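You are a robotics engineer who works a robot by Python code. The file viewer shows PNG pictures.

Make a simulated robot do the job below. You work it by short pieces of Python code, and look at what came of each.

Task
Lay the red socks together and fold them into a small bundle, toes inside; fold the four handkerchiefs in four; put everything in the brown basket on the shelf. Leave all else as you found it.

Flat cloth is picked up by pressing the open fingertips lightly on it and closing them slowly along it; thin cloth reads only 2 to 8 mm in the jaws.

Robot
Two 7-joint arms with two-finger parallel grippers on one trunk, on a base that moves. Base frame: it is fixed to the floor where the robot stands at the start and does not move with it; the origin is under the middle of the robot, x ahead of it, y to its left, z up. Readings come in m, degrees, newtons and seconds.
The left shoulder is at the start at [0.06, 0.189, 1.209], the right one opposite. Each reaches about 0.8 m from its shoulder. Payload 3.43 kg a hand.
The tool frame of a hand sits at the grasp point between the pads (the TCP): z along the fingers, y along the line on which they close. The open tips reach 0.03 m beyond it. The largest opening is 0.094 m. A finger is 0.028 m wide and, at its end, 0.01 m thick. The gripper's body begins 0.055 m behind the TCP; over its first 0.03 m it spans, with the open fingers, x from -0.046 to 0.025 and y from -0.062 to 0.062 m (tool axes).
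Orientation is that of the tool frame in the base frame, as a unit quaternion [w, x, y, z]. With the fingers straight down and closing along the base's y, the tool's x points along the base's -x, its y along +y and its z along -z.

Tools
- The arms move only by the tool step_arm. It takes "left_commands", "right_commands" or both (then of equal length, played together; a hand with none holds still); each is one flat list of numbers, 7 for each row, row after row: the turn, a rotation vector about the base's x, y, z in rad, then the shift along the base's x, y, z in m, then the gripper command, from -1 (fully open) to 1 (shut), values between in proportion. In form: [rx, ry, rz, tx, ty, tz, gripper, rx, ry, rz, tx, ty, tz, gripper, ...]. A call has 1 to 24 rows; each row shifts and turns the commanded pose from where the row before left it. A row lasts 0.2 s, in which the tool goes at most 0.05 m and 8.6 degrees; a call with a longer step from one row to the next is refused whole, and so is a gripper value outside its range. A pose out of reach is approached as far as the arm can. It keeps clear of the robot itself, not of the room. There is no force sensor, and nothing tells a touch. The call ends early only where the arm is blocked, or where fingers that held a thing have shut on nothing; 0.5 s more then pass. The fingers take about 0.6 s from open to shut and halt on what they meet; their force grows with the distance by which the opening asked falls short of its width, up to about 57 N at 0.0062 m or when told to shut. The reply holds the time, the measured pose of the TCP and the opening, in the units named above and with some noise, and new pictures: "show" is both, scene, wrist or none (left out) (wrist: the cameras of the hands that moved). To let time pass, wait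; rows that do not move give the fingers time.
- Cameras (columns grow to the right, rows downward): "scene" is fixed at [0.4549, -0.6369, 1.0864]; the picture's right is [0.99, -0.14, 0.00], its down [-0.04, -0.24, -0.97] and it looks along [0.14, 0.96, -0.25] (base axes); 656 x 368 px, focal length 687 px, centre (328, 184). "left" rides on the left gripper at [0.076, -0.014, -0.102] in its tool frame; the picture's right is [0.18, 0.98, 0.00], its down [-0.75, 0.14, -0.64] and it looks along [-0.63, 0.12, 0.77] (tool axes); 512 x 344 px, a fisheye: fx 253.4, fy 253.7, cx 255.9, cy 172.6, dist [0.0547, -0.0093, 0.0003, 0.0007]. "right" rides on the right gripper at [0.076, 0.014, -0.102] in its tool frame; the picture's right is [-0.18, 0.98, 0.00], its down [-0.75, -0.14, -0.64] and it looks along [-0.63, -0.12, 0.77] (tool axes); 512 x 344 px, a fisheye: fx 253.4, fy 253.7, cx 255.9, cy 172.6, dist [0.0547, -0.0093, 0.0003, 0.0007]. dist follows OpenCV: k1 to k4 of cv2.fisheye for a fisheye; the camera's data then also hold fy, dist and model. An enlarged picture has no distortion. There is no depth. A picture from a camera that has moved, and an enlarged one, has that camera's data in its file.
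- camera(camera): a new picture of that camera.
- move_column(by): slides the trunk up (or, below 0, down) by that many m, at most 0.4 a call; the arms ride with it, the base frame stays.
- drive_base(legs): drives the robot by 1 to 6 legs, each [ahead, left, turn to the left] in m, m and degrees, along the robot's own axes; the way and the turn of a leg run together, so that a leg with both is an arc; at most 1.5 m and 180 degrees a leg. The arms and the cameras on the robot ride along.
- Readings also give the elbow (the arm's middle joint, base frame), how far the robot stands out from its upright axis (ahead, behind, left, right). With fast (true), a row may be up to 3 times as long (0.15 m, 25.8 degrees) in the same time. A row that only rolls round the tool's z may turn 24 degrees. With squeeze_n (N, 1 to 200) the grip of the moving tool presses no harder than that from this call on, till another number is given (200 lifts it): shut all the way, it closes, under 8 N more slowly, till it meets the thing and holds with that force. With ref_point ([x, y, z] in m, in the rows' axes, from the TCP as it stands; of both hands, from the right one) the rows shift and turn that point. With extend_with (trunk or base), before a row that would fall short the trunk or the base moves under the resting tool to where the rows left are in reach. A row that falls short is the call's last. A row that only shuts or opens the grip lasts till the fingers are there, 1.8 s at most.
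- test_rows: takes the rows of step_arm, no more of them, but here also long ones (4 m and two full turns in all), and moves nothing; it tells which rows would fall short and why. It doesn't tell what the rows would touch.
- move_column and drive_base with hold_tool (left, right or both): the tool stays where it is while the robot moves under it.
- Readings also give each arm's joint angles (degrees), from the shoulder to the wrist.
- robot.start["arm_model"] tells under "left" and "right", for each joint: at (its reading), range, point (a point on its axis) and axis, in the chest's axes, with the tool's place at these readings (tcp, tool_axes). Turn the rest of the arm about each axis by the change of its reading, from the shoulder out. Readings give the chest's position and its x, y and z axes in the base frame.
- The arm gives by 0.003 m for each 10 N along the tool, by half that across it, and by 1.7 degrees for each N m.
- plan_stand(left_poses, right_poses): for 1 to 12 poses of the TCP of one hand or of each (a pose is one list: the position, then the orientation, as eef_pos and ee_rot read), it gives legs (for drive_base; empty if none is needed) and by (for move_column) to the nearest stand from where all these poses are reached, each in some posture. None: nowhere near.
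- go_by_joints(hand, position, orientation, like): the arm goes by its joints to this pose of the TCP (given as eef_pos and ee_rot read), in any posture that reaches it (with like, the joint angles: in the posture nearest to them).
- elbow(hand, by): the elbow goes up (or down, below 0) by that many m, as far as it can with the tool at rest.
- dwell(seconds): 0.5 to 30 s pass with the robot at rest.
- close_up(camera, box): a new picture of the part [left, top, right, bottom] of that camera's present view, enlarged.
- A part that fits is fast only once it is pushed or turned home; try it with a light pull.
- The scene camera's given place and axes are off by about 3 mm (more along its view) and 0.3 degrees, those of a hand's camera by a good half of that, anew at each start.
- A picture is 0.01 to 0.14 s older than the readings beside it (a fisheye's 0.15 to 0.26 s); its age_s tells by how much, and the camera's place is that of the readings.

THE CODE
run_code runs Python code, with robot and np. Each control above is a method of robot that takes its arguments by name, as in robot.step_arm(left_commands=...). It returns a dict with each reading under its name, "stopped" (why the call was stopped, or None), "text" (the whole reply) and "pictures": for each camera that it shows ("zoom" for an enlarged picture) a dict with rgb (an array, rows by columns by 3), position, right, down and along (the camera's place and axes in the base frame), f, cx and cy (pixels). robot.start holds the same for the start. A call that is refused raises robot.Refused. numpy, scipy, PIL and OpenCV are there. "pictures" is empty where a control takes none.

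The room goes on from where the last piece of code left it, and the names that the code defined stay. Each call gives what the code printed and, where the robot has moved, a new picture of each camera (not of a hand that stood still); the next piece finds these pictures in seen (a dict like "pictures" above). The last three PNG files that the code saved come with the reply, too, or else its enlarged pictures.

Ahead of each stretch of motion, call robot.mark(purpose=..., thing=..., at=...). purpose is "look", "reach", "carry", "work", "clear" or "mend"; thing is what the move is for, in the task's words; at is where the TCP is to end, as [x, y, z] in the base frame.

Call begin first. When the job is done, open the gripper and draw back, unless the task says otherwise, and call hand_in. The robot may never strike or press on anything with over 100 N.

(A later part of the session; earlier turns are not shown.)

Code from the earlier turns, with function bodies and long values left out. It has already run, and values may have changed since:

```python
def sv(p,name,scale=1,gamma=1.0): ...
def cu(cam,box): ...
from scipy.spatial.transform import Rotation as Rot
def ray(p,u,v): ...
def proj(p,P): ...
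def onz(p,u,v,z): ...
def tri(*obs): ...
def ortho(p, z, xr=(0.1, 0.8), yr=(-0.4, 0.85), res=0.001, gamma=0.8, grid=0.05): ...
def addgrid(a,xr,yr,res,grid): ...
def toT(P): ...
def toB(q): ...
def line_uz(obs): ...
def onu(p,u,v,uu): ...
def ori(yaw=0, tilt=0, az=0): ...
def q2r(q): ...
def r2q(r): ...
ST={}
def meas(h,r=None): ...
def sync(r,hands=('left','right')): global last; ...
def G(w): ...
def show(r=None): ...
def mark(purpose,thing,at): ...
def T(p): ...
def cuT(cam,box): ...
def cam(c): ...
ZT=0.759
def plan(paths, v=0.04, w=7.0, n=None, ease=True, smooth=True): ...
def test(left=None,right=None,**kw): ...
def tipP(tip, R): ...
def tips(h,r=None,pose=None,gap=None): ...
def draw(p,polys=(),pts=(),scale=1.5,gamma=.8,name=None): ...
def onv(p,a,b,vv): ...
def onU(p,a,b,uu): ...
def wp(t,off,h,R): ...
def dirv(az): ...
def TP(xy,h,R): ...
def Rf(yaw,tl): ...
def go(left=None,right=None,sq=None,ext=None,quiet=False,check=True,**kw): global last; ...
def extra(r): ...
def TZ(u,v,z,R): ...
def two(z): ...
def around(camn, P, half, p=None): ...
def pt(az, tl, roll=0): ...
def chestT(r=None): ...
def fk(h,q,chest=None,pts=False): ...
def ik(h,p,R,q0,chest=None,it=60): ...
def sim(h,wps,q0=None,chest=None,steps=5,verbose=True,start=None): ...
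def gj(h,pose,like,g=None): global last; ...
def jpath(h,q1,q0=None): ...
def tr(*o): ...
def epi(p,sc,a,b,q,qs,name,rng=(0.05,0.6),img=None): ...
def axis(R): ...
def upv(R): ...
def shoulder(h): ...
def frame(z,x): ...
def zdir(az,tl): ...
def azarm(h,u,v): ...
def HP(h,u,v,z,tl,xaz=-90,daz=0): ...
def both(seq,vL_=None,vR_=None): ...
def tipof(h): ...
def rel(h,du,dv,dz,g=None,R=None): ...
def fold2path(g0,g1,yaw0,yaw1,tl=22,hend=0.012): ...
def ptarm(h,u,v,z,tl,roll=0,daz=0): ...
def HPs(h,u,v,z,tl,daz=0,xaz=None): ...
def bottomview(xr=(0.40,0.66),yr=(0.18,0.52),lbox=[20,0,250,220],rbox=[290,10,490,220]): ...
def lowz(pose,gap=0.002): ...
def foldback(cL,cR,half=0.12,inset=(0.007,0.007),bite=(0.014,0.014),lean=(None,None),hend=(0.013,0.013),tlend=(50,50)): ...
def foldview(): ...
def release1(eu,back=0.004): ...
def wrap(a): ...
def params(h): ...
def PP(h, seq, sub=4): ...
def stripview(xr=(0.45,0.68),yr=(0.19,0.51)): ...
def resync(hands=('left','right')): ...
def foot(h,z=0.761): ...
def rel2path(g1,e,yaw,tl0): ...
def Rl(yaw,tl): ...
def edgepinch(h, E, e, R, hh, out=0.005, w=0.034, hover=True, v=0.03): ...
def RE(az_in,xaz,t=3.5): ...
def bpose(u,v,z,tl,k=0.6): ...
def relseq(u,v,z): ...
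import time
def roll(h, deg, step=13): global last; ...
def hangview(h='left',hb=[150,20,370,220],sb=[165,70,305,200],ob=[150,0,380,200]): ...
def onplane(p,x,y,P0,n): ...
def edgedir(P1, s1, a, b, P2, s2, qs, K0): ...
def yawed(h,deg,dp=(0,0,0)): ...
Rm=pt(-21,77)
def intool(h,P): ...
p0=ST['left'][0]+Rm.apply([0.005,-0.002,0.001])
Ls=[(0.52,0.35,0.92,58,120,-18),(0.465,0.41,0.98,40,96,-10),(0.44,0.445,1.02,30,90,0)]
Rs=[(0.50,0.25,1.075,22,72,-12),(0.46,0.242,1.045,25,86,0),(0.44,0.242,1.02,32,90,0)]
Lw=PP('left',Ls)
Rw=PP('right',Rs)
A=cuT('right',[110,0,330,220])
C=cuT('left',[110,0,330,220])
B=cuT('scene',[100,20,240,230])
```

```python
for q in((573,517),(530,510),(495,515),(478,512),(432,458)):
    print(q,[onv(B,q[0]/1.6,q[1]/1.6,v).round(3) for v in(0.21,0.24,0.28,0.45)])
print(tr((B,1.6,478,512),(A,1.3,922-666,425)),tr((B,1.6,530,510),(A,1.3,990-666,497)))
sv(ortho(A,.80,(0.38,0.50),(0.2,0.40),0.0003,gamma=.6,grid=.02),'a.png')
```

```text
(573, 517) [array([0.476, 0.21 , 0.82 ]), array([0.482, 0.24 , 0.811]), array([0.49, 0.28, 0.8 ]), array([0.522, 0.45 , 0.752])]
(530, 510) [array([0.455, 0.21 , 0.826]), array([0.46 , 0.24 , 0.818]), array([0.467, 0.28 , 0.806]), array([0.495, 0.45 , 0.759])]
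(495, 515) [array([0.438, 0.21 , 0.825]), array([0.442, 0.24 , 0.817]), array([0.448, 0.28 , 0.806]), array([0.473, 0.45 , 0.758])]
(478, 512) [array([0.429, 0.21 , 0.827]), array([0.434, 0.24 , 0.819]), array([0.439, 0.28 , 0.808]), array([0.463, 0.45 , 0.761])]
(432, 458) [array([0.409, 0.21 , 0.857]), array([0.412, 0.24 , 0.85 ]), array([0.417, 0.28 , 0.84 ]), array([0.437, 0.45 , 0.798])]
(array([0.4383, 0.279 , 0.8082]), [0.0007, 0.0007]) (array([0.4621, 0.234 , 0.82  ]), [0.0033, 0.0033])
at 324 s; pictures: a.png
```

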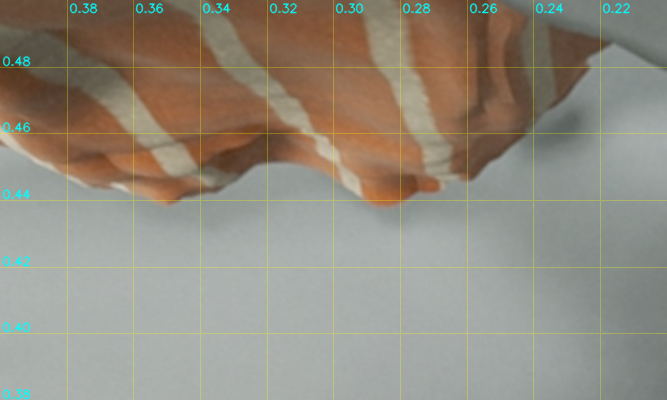

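```python
def Rlean(phi,lam,rot=0,xs=1):
    p,l=np.radians([phi,lam]);Z=Rot.from_rotvec([0,0,np.radians(rot)])
    return Z*frame([np.sin(p)*np.cos(l),np.sin(l),-np.cos(p)*np.cos(l)],[0,xs,0])
lay=[(0.455,0.995,28,0.0),(0.50,0.955,22,0.008),(0.57,0.905,15,0.016),(0.63,0.86,12,0.02)]
Lw=[HPs('left',u,0.456+dv,z,t) for u,z,t,dv in lay]
Rw=[TZ(u,0.234+dv,z-0.006,Rlean(ph,34)) for (u,z,t,dv),ph in zip(lay,(34,34,35,36))]
fbR=[TZ(0.595,0.254,0.85,Rlean(36,34)),TZ(0.555,0.254,0.838,Rlean(39,34)),TZ(0.515,0.254,0.805,Rlean(43,33)),TZ(0.497,0.254,0.775,Rlean(46,32))]
sim('right',Rw+fbR);print(lowz(fbR[-1]),lowz(fbR[-1],0.014))
t=test(left=Lw,right=Rw,v=0.025)
```

```text
right [0.441 0.217 1.01 ] q [ 10.   8.  52. 117. -63. -45. 134.] err 0.0002 wrist [0.346 0.103 1.15 ] elb [0.297 0.111 1.419]
right [0.486 0.225 0.97 ] q [  7.  20.  52. 104. -61. -44. 135.] err 0.0000 wrist [0.391 0.111 1.11 ] elb [0.337 0.117 1.378]
right [0.556 0.233 0.919] q [  4.  37.  47.  86. -62. -42. 140.] err 0.0000 wrist [0.458 0.119 1.059] elb [0.379 0.124 1.32 ]
right [0.615 0.237 0.874] q [  3.  54.  39.  71. -66. -39. 148.] err 0.0000 wrist [0.515 0.123 1.012] elb [0.407 0.128 1.262]
right [0.58  0.237 0.87 ] q [  3.  50.  45.  75. -61. -42. 140.] err 0.0001 wrist [0.48  0.123 1.008] elb [0.398 0.127 1.268]
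right [0.539 0.237 0.857] q [  3.  47.  54.  77. -52. -48. 127.] err 0.0000 wrist [0.432 0.123 0.989] elb [0.387 0.125 1.258]
right [0.498 0.238 0.823] q [  3.  51.  62.  75. -44. -57. 114.] err 0.0000 wrist [0.381 0.126 0.949] elb [0.379 0.126 1.222]
right [0.479 0.238 0.793] q [  3.  57.  64.  70. -39. -62. 108.] err 0.0002 wrist [0.353 0.129 0.914] elb [0.373 0.128 1.186]
(0.0045, 0.0029, 0.092) (0.0045, -0.0014, 0.092)
N 12 every row is in reach
at 324 s; pictures: scene
```

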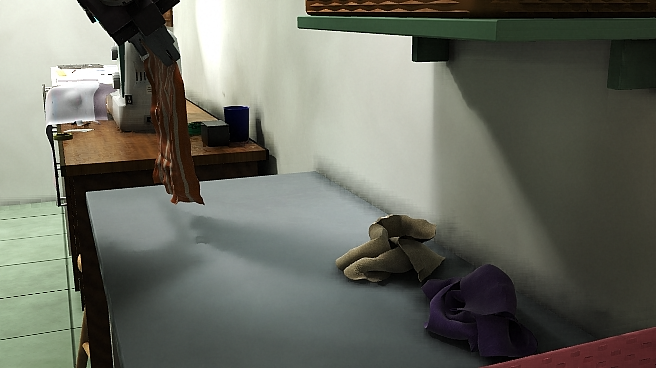

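```python
mark('work','orange handkerchief',Lw[-1][0])
go(left=Lw,right=Rw,v=0.025)
A,B,C=bottomview(rbox=[0,0,260,200],yr=(0.20,0.54))
```

```text
left T [0.6251 0.476  0.8897] err [ 1.3 -0.5  0.4] rot err 0.5 gap 0.0015 J [-4.9, 52.1, 26.6, 70.8, 0.2, 17.9, -85.4] elb [0.412 0.495 1.307]
right T [0.6157 0.2391 0.8742] err [0.3 1.8 0.1] rot err 0.7 gap 0.0022 J [2.7, 54.2, 37.8, 72.8, -65.7, -40.4, 146.8] elb [0.41  0.128 1.265]
t 326.9 stopped None chest [0.0676 0.3314 1.2115]
at 327 s; pictures: scene, right, left, b.png, a.png
```

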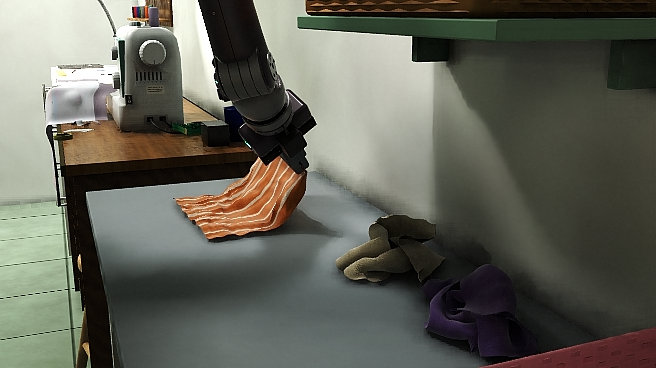

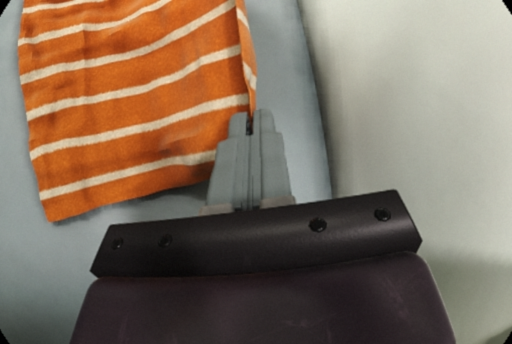

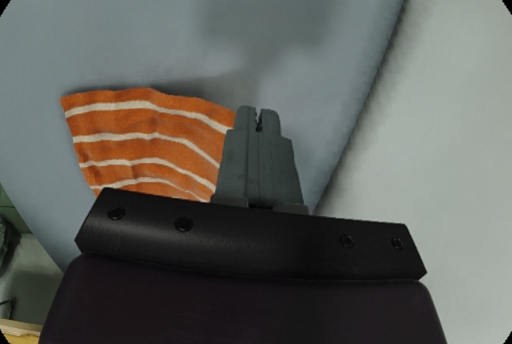

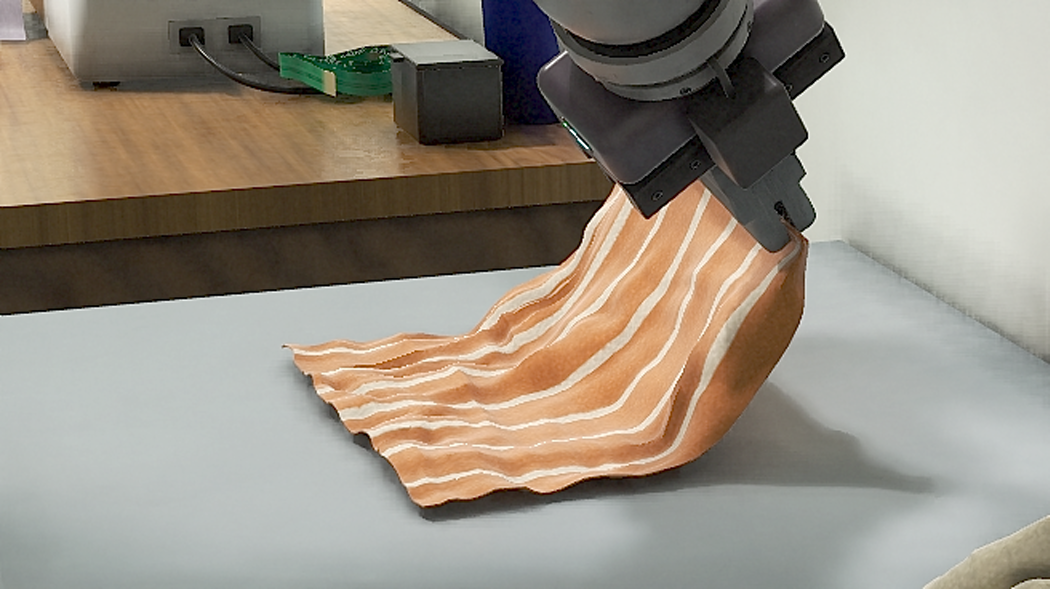

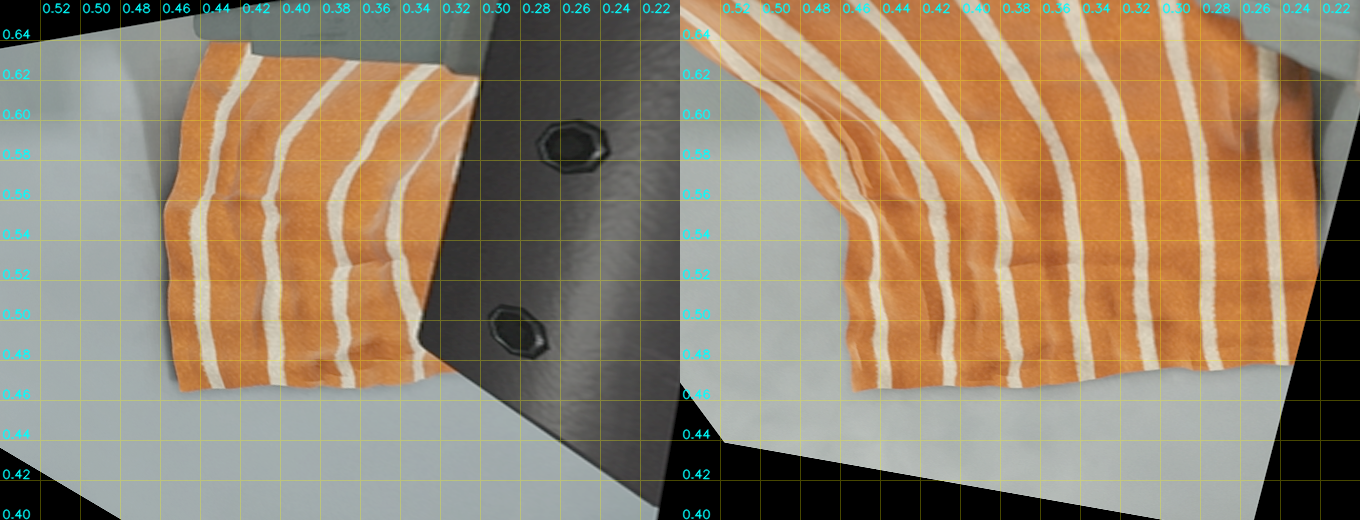

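```python
A2=cuT('right',[10,160,110,260]);draw(A2,name='c.png',gamma=.6,scale=1.0)
print(onz(seenR:=T(seen['right']),50,221,0.763),onz(B,422/1.6,507/1.6,0.763))
def foldback2(cL,cR,inset=(0.010,0.003),bite=(0.014,0.003),half=0.118):
    fb=foldback(cL,cR,half=half,inset=inset,bite=bite)
    cL=np.array(cL);cR=np.array(cR);ev=(cL-cR)/np.linalg.norm(cL-cR);eu=np.array([ev[1],-ev[0]]);rot=np.degrees(np.arctan2(eu[1],eu[0]))
    c=cR+inset[1]*ev;db=bite[1]-0.014
    fb['right']=[TZ(*(c+a*eu),ZT+hh,Rlean(ph,la,rot)) for a,hh,ph,la in[(half-0.005+db*.3,half-0.032,36,34),(half*.62+db*.6,half*.64,38,33),(bite[1]+0.018,0.045,40,32),(bite[1],0.017,41,30)]]
    print('right',lowz(fb['right'][-1]));return fb
cL=np.array([0.466,0.451]);cR=onz(seenR,50,221,0.763)[:2];print(np.linalg.norm(cL-cR))
fb=foldback2(cL,cR)
print([round(float(np.linalg.norm(a[0]+.03*axis(a[1])-b[0]-.03*axis(b[1]))),3) for a,b in zip(fb['left'],fb['right'])])
```

```text
[0.4818 0.2178 0.763 ] [0.483  0.2239 0.763 ]
0.23369366764862382
left clearances (0.0189, 0.0038, 0.062)
right clearances (0.0194, 0.0042, 0.064)
right (0.0145, 0.0045, 0.102)
[0.221, 0.221, 0.221, 0.221]
at 327 s; pictures: c.png
```

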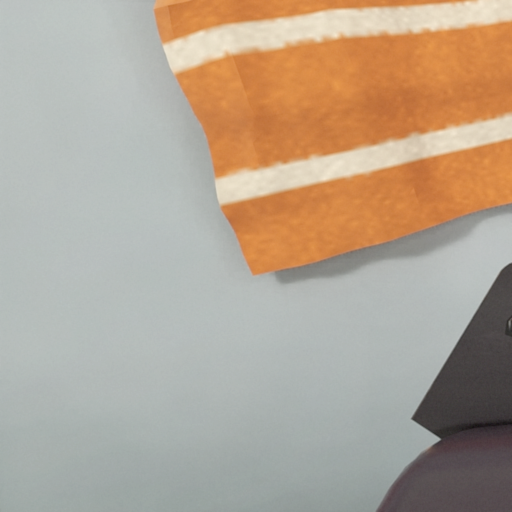

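```python
cR=np.array([0.482,0.220]);fb=foldback2(cL,cR,inset=(0.010,0.005))
ev=(cL-cR)/np.linalg.norm(cL-cR);eu=np.array([ev[1],-ev[0]])
mark('work','orange handkerchief',fb['left'][-1][0])
go(**fb,v=0.022)
A,B,C=foldview()
```

```text
left clearances (0.0189, 0.0038, 0.062)
right clearances (0.0194, 0.0041, 0.064)
right (0.0145, 0.0045, 0.102)
left T [0.458  0.4421 0.792 ] err [ 0.3 -0.9  0.7] rot err 0.4 gap 0.0015 J [-21.6, 56.5, 63.7, 80.6, 15.4, -70.1, -78.9] elb [0.359 0.427 1.19 ]
right T [0.4692 0.2102 0.7964] err [0.5 1.2 0.8] rot err 0.3 gap 0.0022 J [10.2, 55.8, 59.3, 76.8, -48.6, -56.7, 108.2] elb [0.38  0.096 1.203]
t 329.5 stopped None chest [0.0666 0.3311 1.2115]
at 329 s; pictures: scene, right, left, a.png, b.png
```

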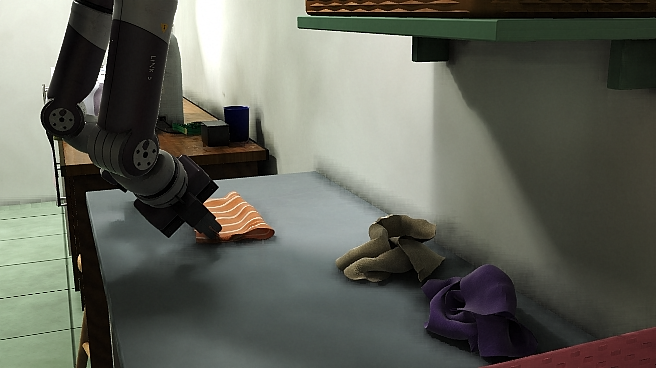

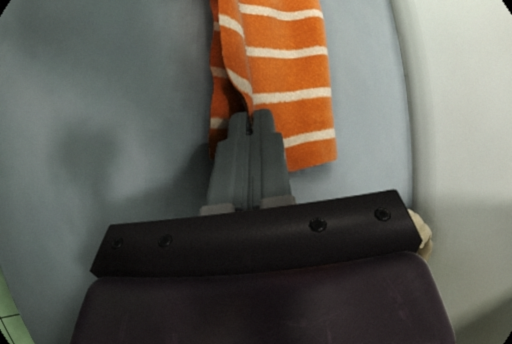

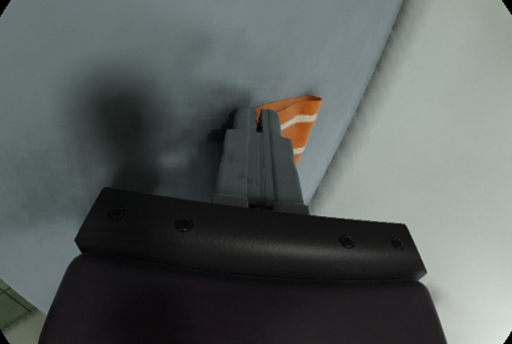

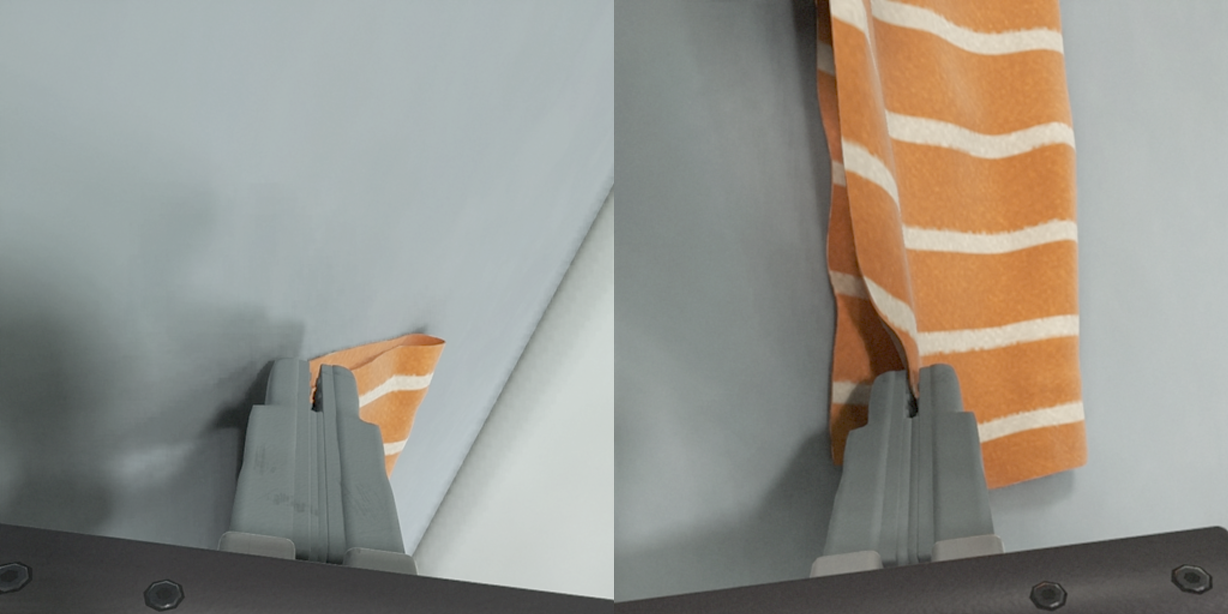

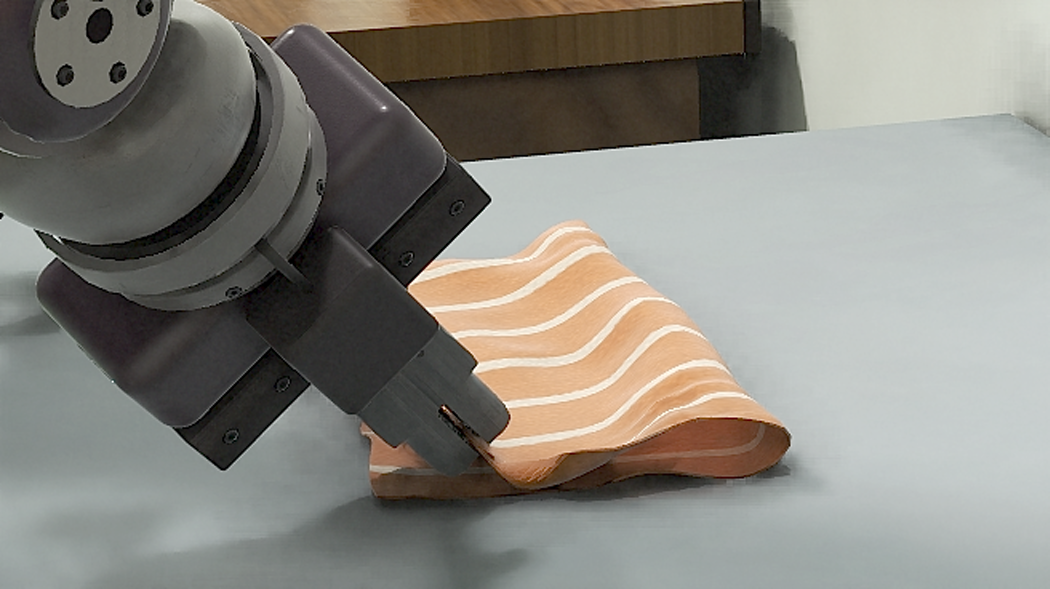

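```python
print('bottom edge',[onz(A,(x-614)/1.2,y/1.2,0.763).round(3) for x,y in((818,40),(831,170),(829,270),(834,400),(835,462))])
print('top edge',[onz(A,(x-614)/1.2,y/1.2,0.786).round(3) for x,y in((833,10),(842,140),(862,280),(900,340))])
print('fold',[onz(A,(x-614)/1.2,y/1.2,0.77).round(3) for x,y in((1062,40),(1078,230),(1087,465))],onz(C,445/1.2,342/1.2,0.77).round(3),onz(B,790/1.6,440/1.6,0.77).round(3))
print(onz(B,375/1.6,497/1.6,0.762).round(3),tipof('left'),tipof('right'))
A2=cuT('right',[150,0,300,100]);draw(A2,name='a.png',gamma=.55,scale=1.6)
```

```text
bottom edge [array([0.471, 0.333, 0.763]), array([0.47 , 0.298, 0.763]), array([0.466, 0.269, 0.763]), array([0.462, 0.231, 0.763]), array([0.46 , 0.213, 0.763])]
top edge [array([0.464, 0.323, 0.786]), array([0.462, 0.293, 0.786]), array([0.463, 0.26 , 0.786]), array([0.473, 0.245, 0.786])]
fold [array([0.573, 0.362, 0.77 ]), array([0.575, 0.293, 0.77 ]), array([0.571, 0.198, 0.77 ])] [0.584 0.439 0.77 ] [0.576 0.2   0.77 ]
[0.464 0.217 0.762] [0.4807 0.442  0.772 ] [0.4846 0.2252 0.776 ]
at 329 s; pictures: a.png
```

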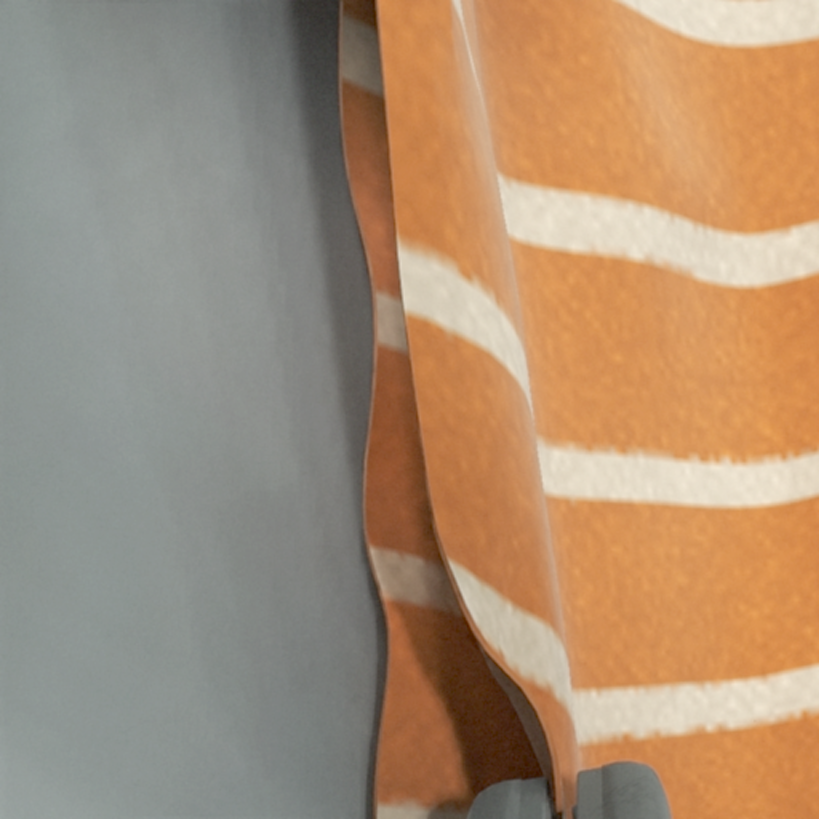

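```python
mark('clear','orange handkerchief',[0.43,0.44,0.81])
release1(np.array([1.,0]),0.001)
print(params('left'),params('right'))
Lw=PP('left',[(0.465,0.44,0.83,36,100,0,G(.025)),(0.515,0.44,0.845,8,125,0,G(.034)),(0.525,0.44,0.84,0,180,0,G(.034))])
Rw=PP('right',[(0.44,0.19,0.835,40,80,10,G(.02)),(0.44,0.10,0.885,30,20,0,G(.03)),(0.44,0.0,0.90,22,-60,0,G(.034))])
sim('right',Rw[3::4])
mark('reach','orange handkerchief',Lw[-1][0])
go(left=Lw,right=Rw,v=0.035,w=8)
C=cuT('left',[0,0,330,190]);B=cuT('scene',[160,165,320,255]);draw(B,name='b.png',gamma=.55,scale=1.6)
sv(ortho(C,.764,(0.43,0.63),(0.17,0.49),0.0004,gamma=.6,grid=.02),'a.png')
```

```text
[np.float64(0.4446575229457759), np.float64(0.4419912808294377), np.float64(0.7900000000000001), np.float64(50.00000000000001), np.float64(93.96221067646792), np.float64(11.033329103135856), 0.6595744680851063] [np.float64(0.4486473369374663), np.float64(0.22519534475656108), np.float64(0.794), np.float64(49.18659687481988), np.float64(93.96221067646793), np.float64(30.890148515370242), 0.6595744680851063]
right [0.422 0.184 0.858] q [ -0.  33.  68. 100. -14. -60. 105.] err 0.0000 wrist [0.297 0.142 1.015] elb [0.359 0.141 1.28 ]
right [0.425 0.102 0.911] q [  7.  21.  57. 113.   0. -41. 149.] err 0.0000 wrist [0.323 0.115 1.089] elb [0.34  0.113 1.361]
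right [0.43  0.005 0.928] q [ 24. -14.  95.  77.  46.  -0. 172.] err 0.0089 wrist [0.36  0.036 1.118] elb [0.238 0.09  1.356]
Traceback (most recent call last):
  File "code162", line 8, in <module>
    go(left=Lw,right=Rw,v=0.035,w=8)
    ~~^^^^^^^^^^^^^^^^^^^^^^^^^^^^^^
  File "code30", line 12, in go
    raise RuntimeError('not moved: '+t['text'])
RuntimeError: not moved: right hand would fall short: row 17, 19 (row 17: joint 2, 3, 7 at its end (1 is at the shoulder); short by 0.009 m and 7.0 degrees; another posture of the arm reaches the last pose; with extend_with the robot looks for a place from which the rows are in reach)
at 331 s; pictures: scene, right, left
```

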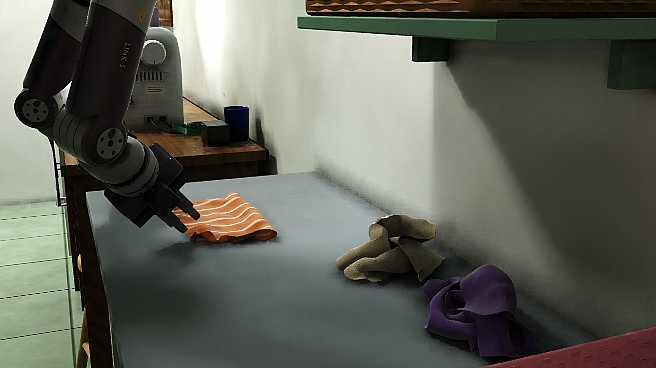

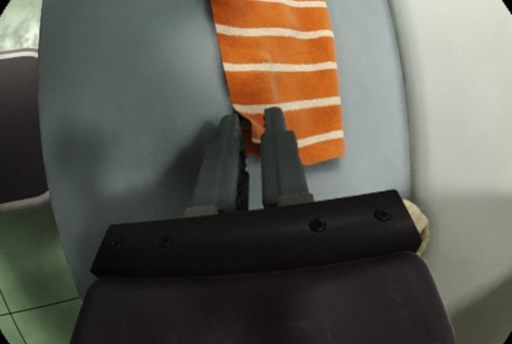

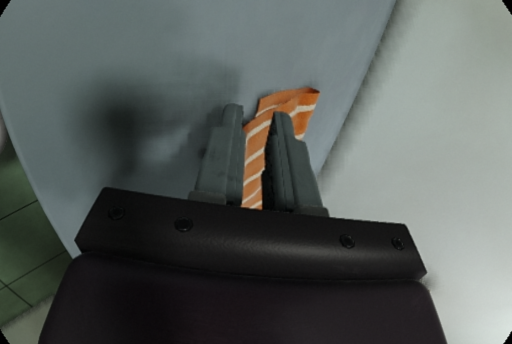

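```python
Rw=PP('right',[(0.44,0.19,0.835,40,92,10,G(.02)),(0.44,0.10,0.885,28,90,0,G(.03)),(0.44,0.0,0.90,18,90,0,G(.034))])
go(left=Lw,right=Rw,v=0.035,w=8)
C=cuT('left',[0,0,330,190]);B=cuT('scene',[160,165,320,255]);draw(B,name='b.png',gamma=.55,scale=1.6)
sv(ortho(C,.764,(0.43,0.63),(0.17,0.49),0.0004,gamma=.6,grid=.02),'a.png')
```

```text
left T [0.5261 0.44   0.8709] err [1.1 0.  0.9] rot err 0.7 gap 0.0343 J [-11.4, 58.5, 8.5, 95.8, -2.1, 17.3, 13.3] elb [0.414 0.461 1.325]
right T [0.4324 0.0042 0.9293] err [0.9 0.4 0.8] rot err 0.3 gap 0.0335 J [23.9, 20.0, 46.9, 108.1, 0.8, -13.3, 66.4] elb [0.319 0.055 1.392]
t 336.6 stopped None chest [0.0668 0.3309 1.2115]
at 337 s; pictures: scene, right, left, b.png, a.png
```

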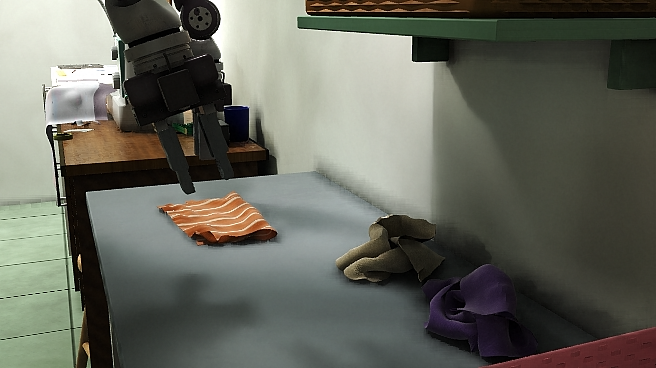

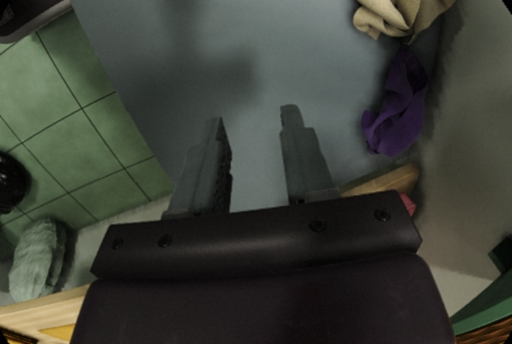

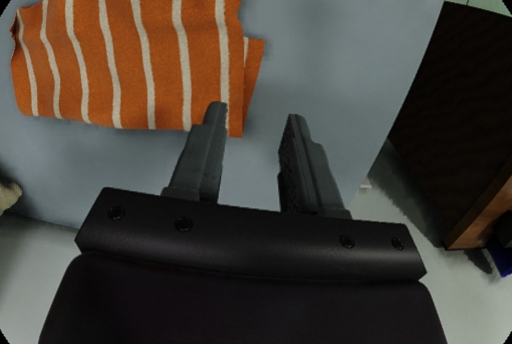

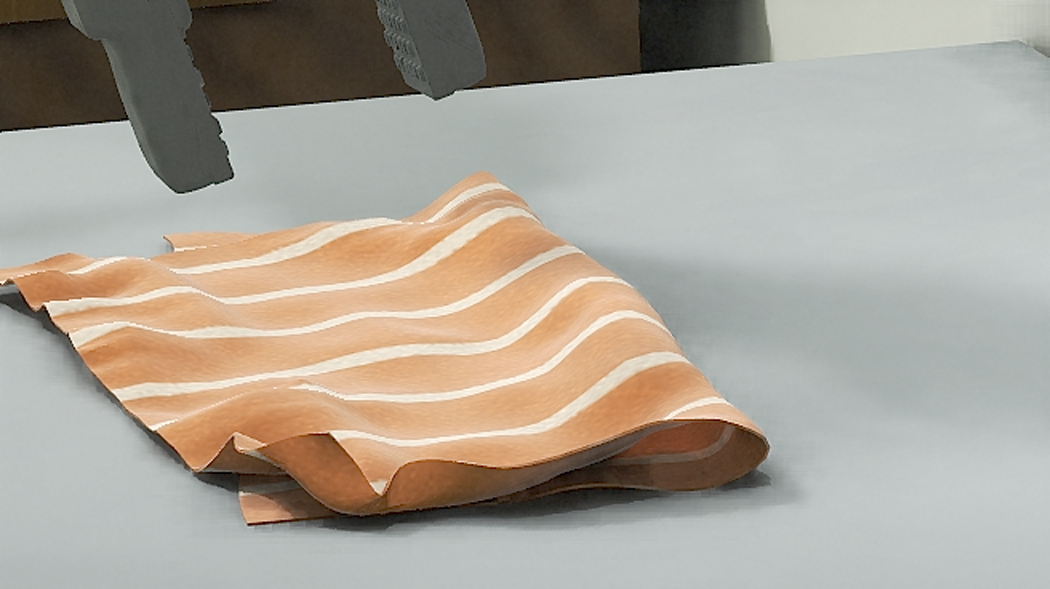

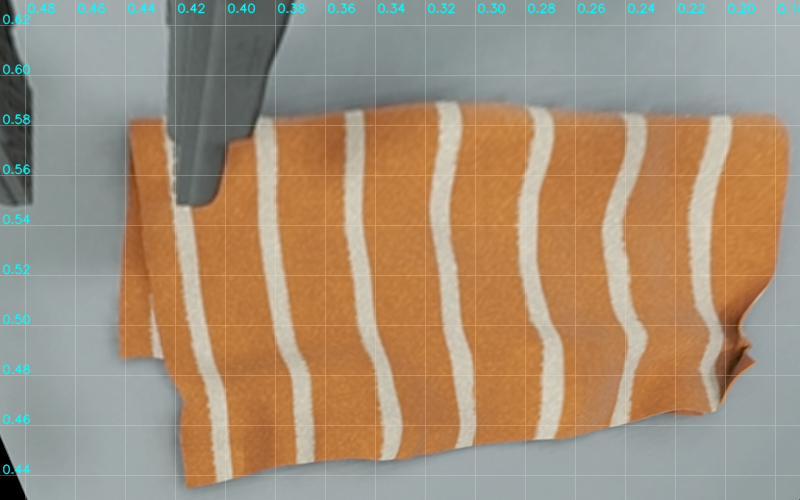

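```python
rot=8;e=dirv(rot);Rp=RE(rot,90+rot,1.5);E=np.array([0.4375,0.405]);wd=0.028
c=E+(wd/2-0.006)*e
mark('mend','orange handkerchief',[*c,0.80])
go(left=[(TP([0.48,0.42],0.06,ori(-42)),ori(-42),G(wd)),(TP(c,0.025,Rp),Rp,G(wd))],v=0.03,w=8)
C=cuT('left',[170,10,350,190]);draw(C,foot('left'),name='a.png',gamma=.55,scale=1.6)
```

```text
left T [0.4456 0.4067 0.8143] err [0.9 0.7 0.3] rot err 0.1 gap 0.0283 J [-19.8, 50.7, 35.6, 90.5, -26.0, 1.9, -36.1] elb [0.391 0.423 1.288]
right T [0.4328 0.0041 0.929 ] err [1.3 0.3 0.5] rot err 0.3 gap 0.0335 J [23.9, 20.1, 46.8, 108.1, 0.9, -13.2, 66.4] elb [0.32  0.055 1.392]
t 339.3 stopped None chest [0.0669 0.3307 1.2115]
at 339 s; pictures: scene, left, a.png
```

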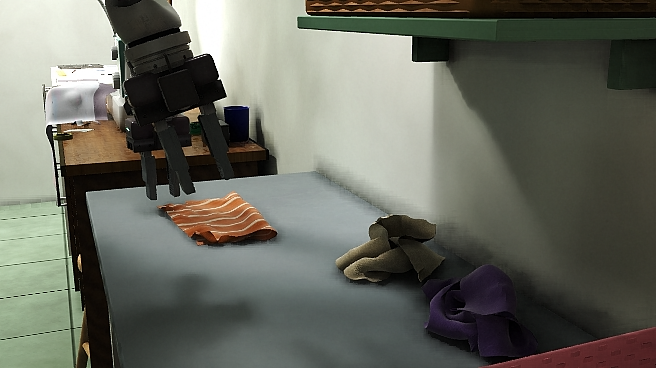

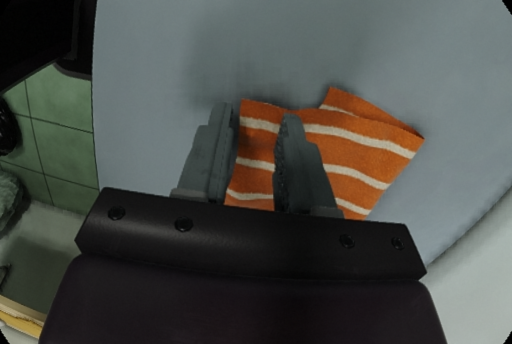

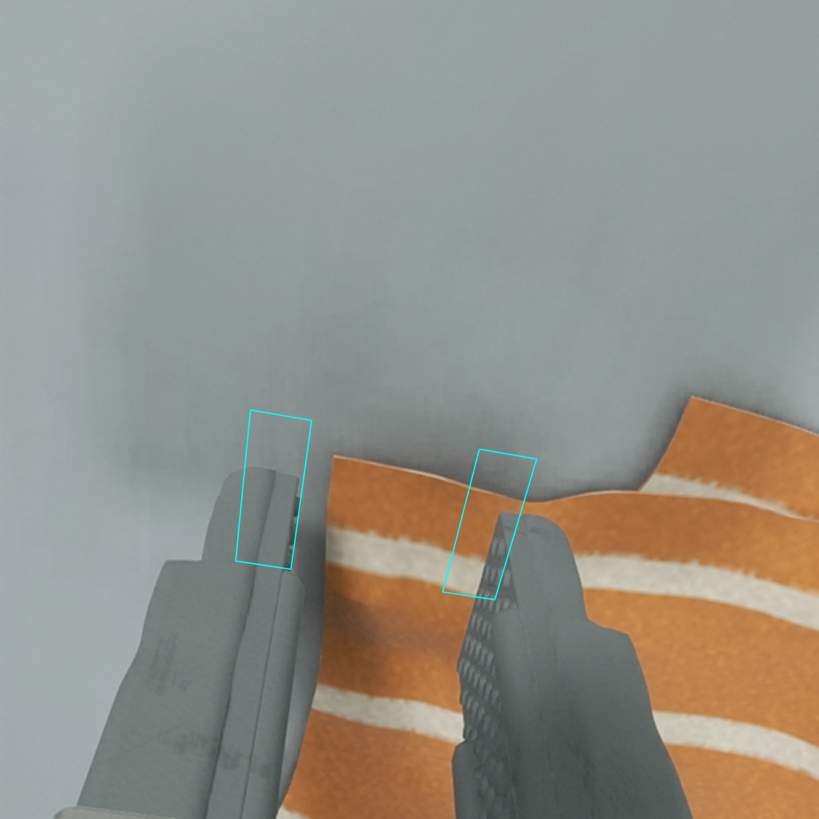

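```python
go(left=[(TP(c,-0.001,Rp),Rp)],n=[3],quiet=True)
go(left=[(TP(c+0.012*e,-0.001,Rp),Rp,1),(TP(c+0.013*e,0.004,Rp),Rp,1)],n=[5,1],ease=False,smooth=False)
Lw=PP('left',[(0.48,0.414,0.805,18,94,0),(0.555,0.432,0.835,32,87,0)])
go(left=Lw,v=0.02)
C=cuT('left',[90,30,380,230]);draw(C,name='a.png',gamma=.55,scale=1.6);B=cuT('scene',[160,145,320,255]);draw(B,name='b.png',gamma=.55,scale=1.6)
```

```text
left T [0.4585 0.4086 0.793 ] err [1.  0.8 0. ] rot err 0.3 gap 0.0018 J [-18.9, 57.4, 31.1, 87.9, -25.1, 2.3, -37.9] elb [0.403 0.424 1.267]
right T [0.4331 0.0042 0.9291] err [1.6 0.4 0.6] rot err 0.2 gap 0.0335 J [23.8, 20.0, 46.8, 108.1, 0.9, -13.2, 66.4] elb [0.32  0.055 1.392]
t 341.7 stopped None chest [0.067  0.3308 1.2114]
left T [0.5402 0.4363 0.8608] err [0.7 1.2 0.4] rot err 0.4 gap 0.0018 J [-11.3, 23.0, 81.7, 59.8, 0.3, -16.9, -83.3] elb [0.328 0.479 1.286]
right T [0.4325 0.0045 0.9297] err [0.9 0.7 1.2] rot err 0.2 gap 0.0335 J [23.9, 19.6, 48.2, 107.0, 0.8, -13.0, 66.4] elb [0.319 0.055 1.392]
t 344.9 stopped None chest [0.066  0.3309 1.2139]
at 345 s; pictures: scene, left, a.png, b.png
```

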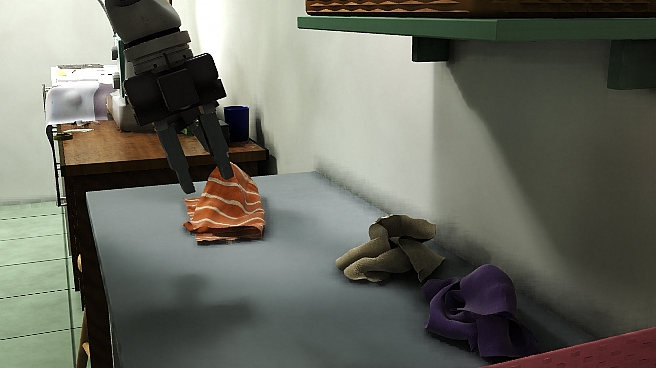

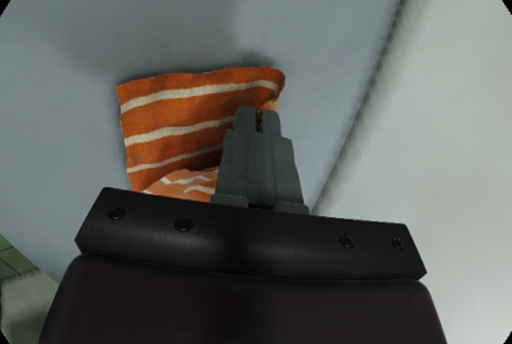

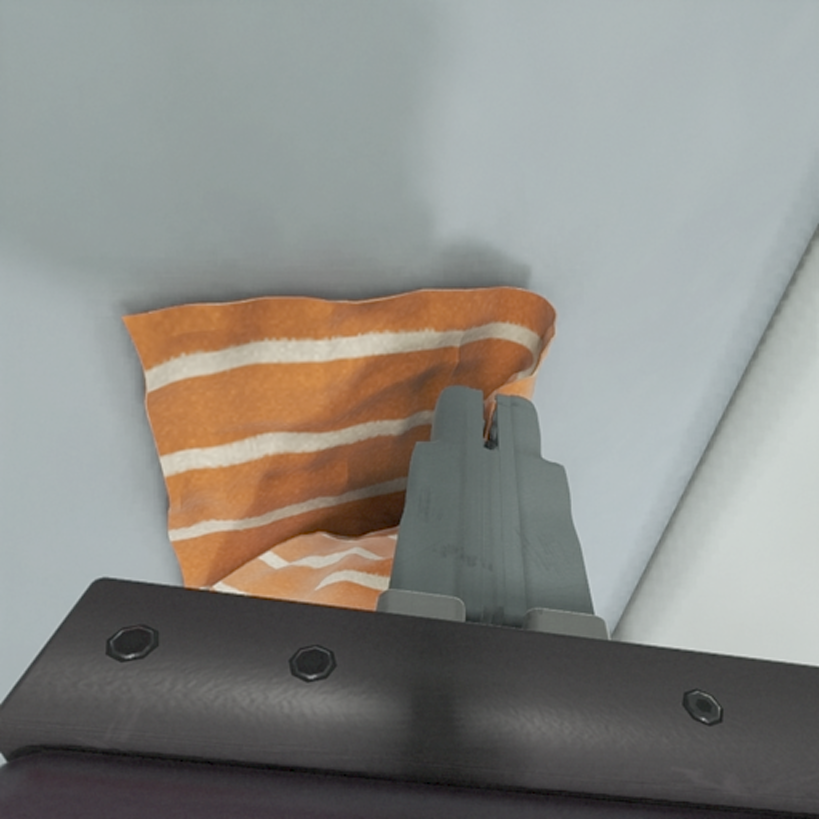

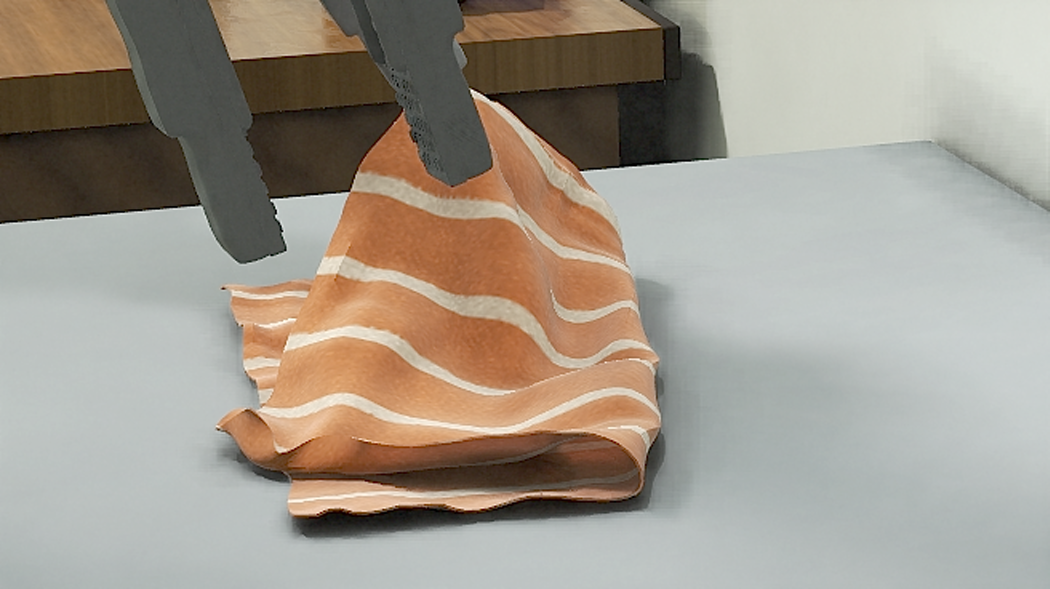

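```python
print([onz(B,218/1.6,428/1.6,z).round(3) for z in(0.765,0.775,0.785)],onz(B,290/1.6,517/1.6,0.764).round(3),onz(C,122/1.6,316/1.6,0.764).round(3))
B0=B
mark('mend','orange handkerchief',[0.45,0.23,0.85])
go(right=PP('right',[(0.445,0.12,0.875,6,90,0,G(.03)),(0.45,0.215,0.825,0,90,0,G(.03))]),v=0.035)
A=cuT('right',[130,0,400,200]);draw(A,name='a.png',gamma=.55,scale=1.8);B=cuT('scene',[160,175,300,255]);draw(B,name='b.png',gamma=.55,scale=1.6)
```

```text
[array([0.458, 0.3  , 0.765]), array([0.453, 0.268, 0.775]), array([0.449, 0.236, 0.785])] [0.463 0.217 0.764] [0.486 0.443 0.764]
left T [0.5398 0.4366 0.8608] err [0.4 1.4 0.4] rot err 0.3 gap 0.0018 J [-11.3, 21.8, 81.0, 61.6, 0.5, -16.8, -83.4] elb [0.327 0.479 1.286]
right T [0.4502 0.2158 0.8562] err [0.2 0.8 1.2] rot err 0.3 gap 0.0305 J [-13.0, 36.6, 44.9, 89.6, -1.8, 8.7, 104.8] elb [0.374 0.199 1.324]
t 347.2 stopped None chest [0.0665 0.3316 1.2077]
at 347 s; pictures: scene, right, a.png, b.png
```

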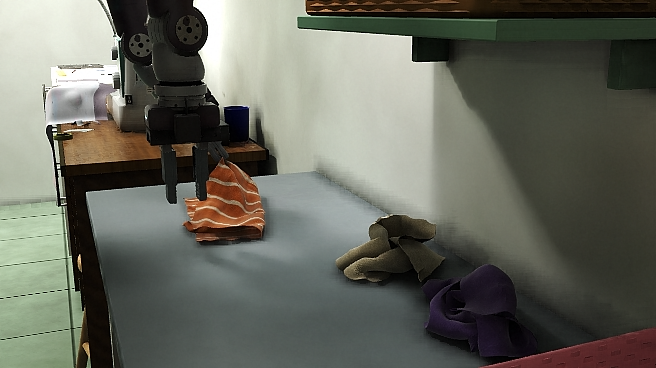

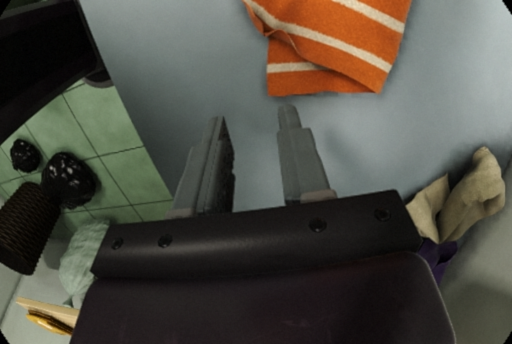

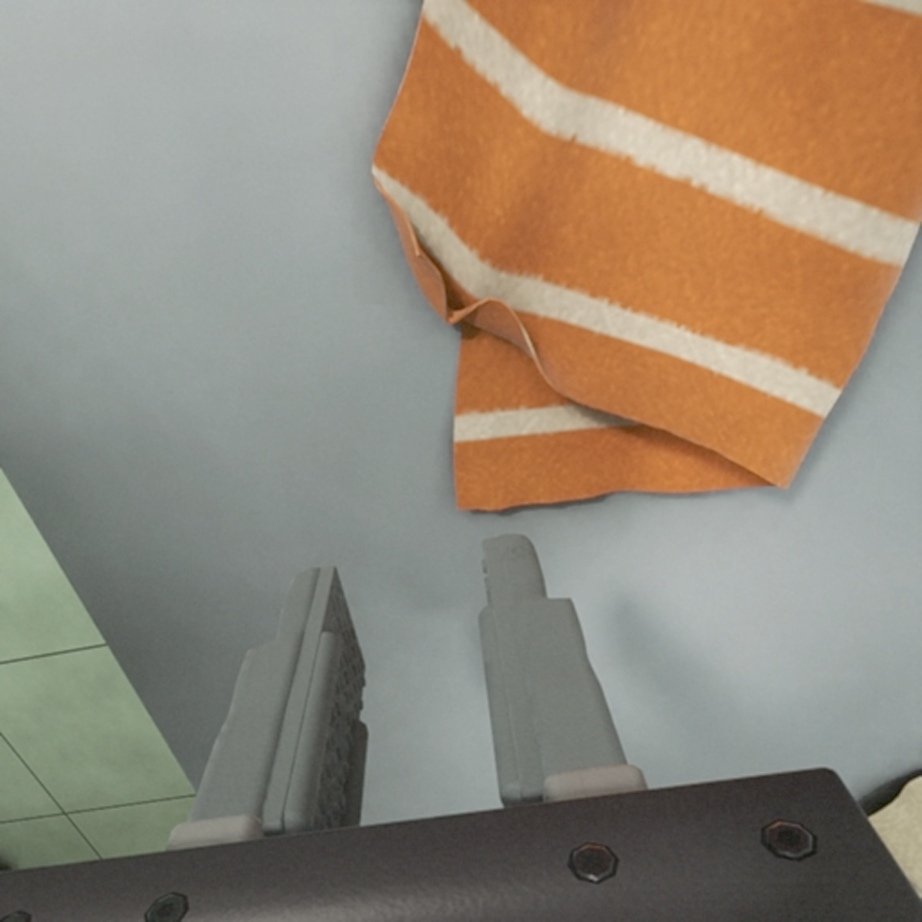

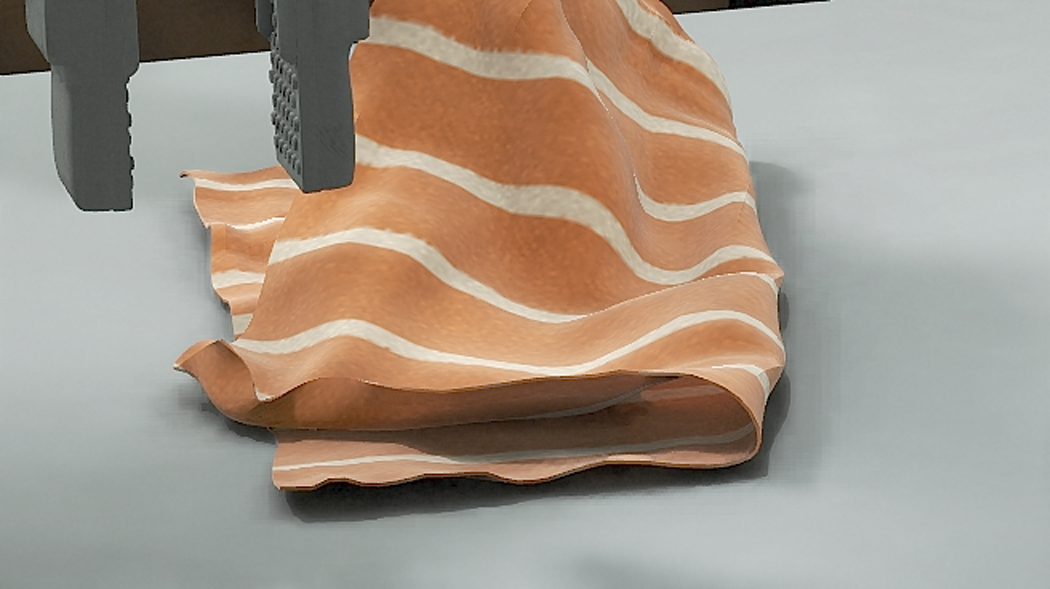

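```python
for nm,a,b in(('near edge',(375,170),(175,366)),('corner',(415,250),(220,340)),('pleat',(452,322),(262,400)),('bottom corner',(458,508),(273,487)),('stripe2 edge',(425,15),(268,255))):
    print(nm,tr((A,1.8,*a),(B,1.6,*b)))
A2=cuT('right',[215,0,330,100])
sv(ortho(A2,.768,(0.42,0.52),(0.20,0.32),0.0002,gamma=.6,grid=.01),'a.png')
```

```text
near edge (array([0.4554, 0.2907, 0.7685]), [0.0013, 0.0013])
corner (array([0.4619, 0.2757, 0.7776]), [0.0018, 0.0018])
pleat (array([0.4674, 0.259 , 0.7691]), [0.0014, 0.0014])
bottom corner (array([0.461 , 0.2111, 0.7667]), [0.0008, 0.0008])
stripe2 edge (array([0.4744, 0.3093, 0.785 ]), [0.0058, 0.0058])
at 347 s; pictures: a.png
```

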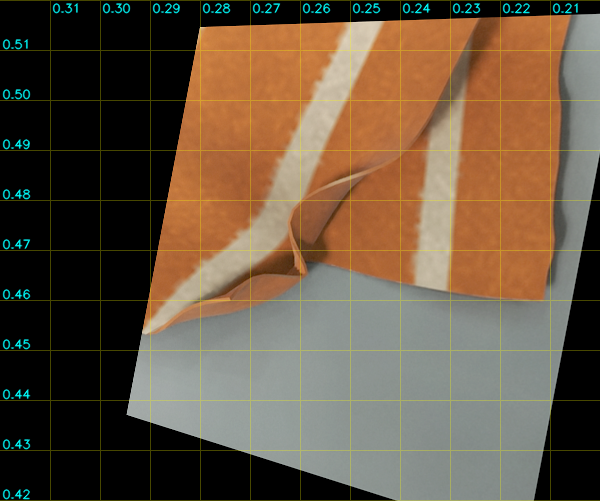

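```python
e=dirv(21);Rp=RE(21,111,0);g=np.array([0.463,0.2765]);wd=0.024
c=g-0.006*e
mark('mend','orange handkerchief',[*c,0.795])
go(right=[(TP(c+[-.002,-.008],0.035,Rp),Rp,G(wd)),(TP(c,0.005,Rp),Rp,G(wd))],v=[0.03,0.012])
A=cuT('right',[190,40,330,180]);draw(A,name='a.png',gamma=.55,scale=1.6);B=cuT('scene',[160,185,270,255]);draw(B,name='b.png',gamma=.55,scale=1.6)
```

```text
left T [0.54   0.4369 0.8607] err [0.6 1.7 0.3] rot err 0.3 gap 0.0018 J [-11.3, 21.8, 81.0, 61.6, 0.5, -16.8, -83.4] elb [0.327 0.479 1.286]
right T [0.458  0.2754 0.7955] err [0.6 1.  1.5] rot err 0.1 gap 0.0235 J [-21.9, 51.3, 42.3, 77.2, 0.2, 9.3, 90.6] elb [0.384 0.246 1.263]
t 348.9 stopped None chest [0.0668 0.332  1.2077]
at 349 s; pictures: scene, right, a.png, b.png
```

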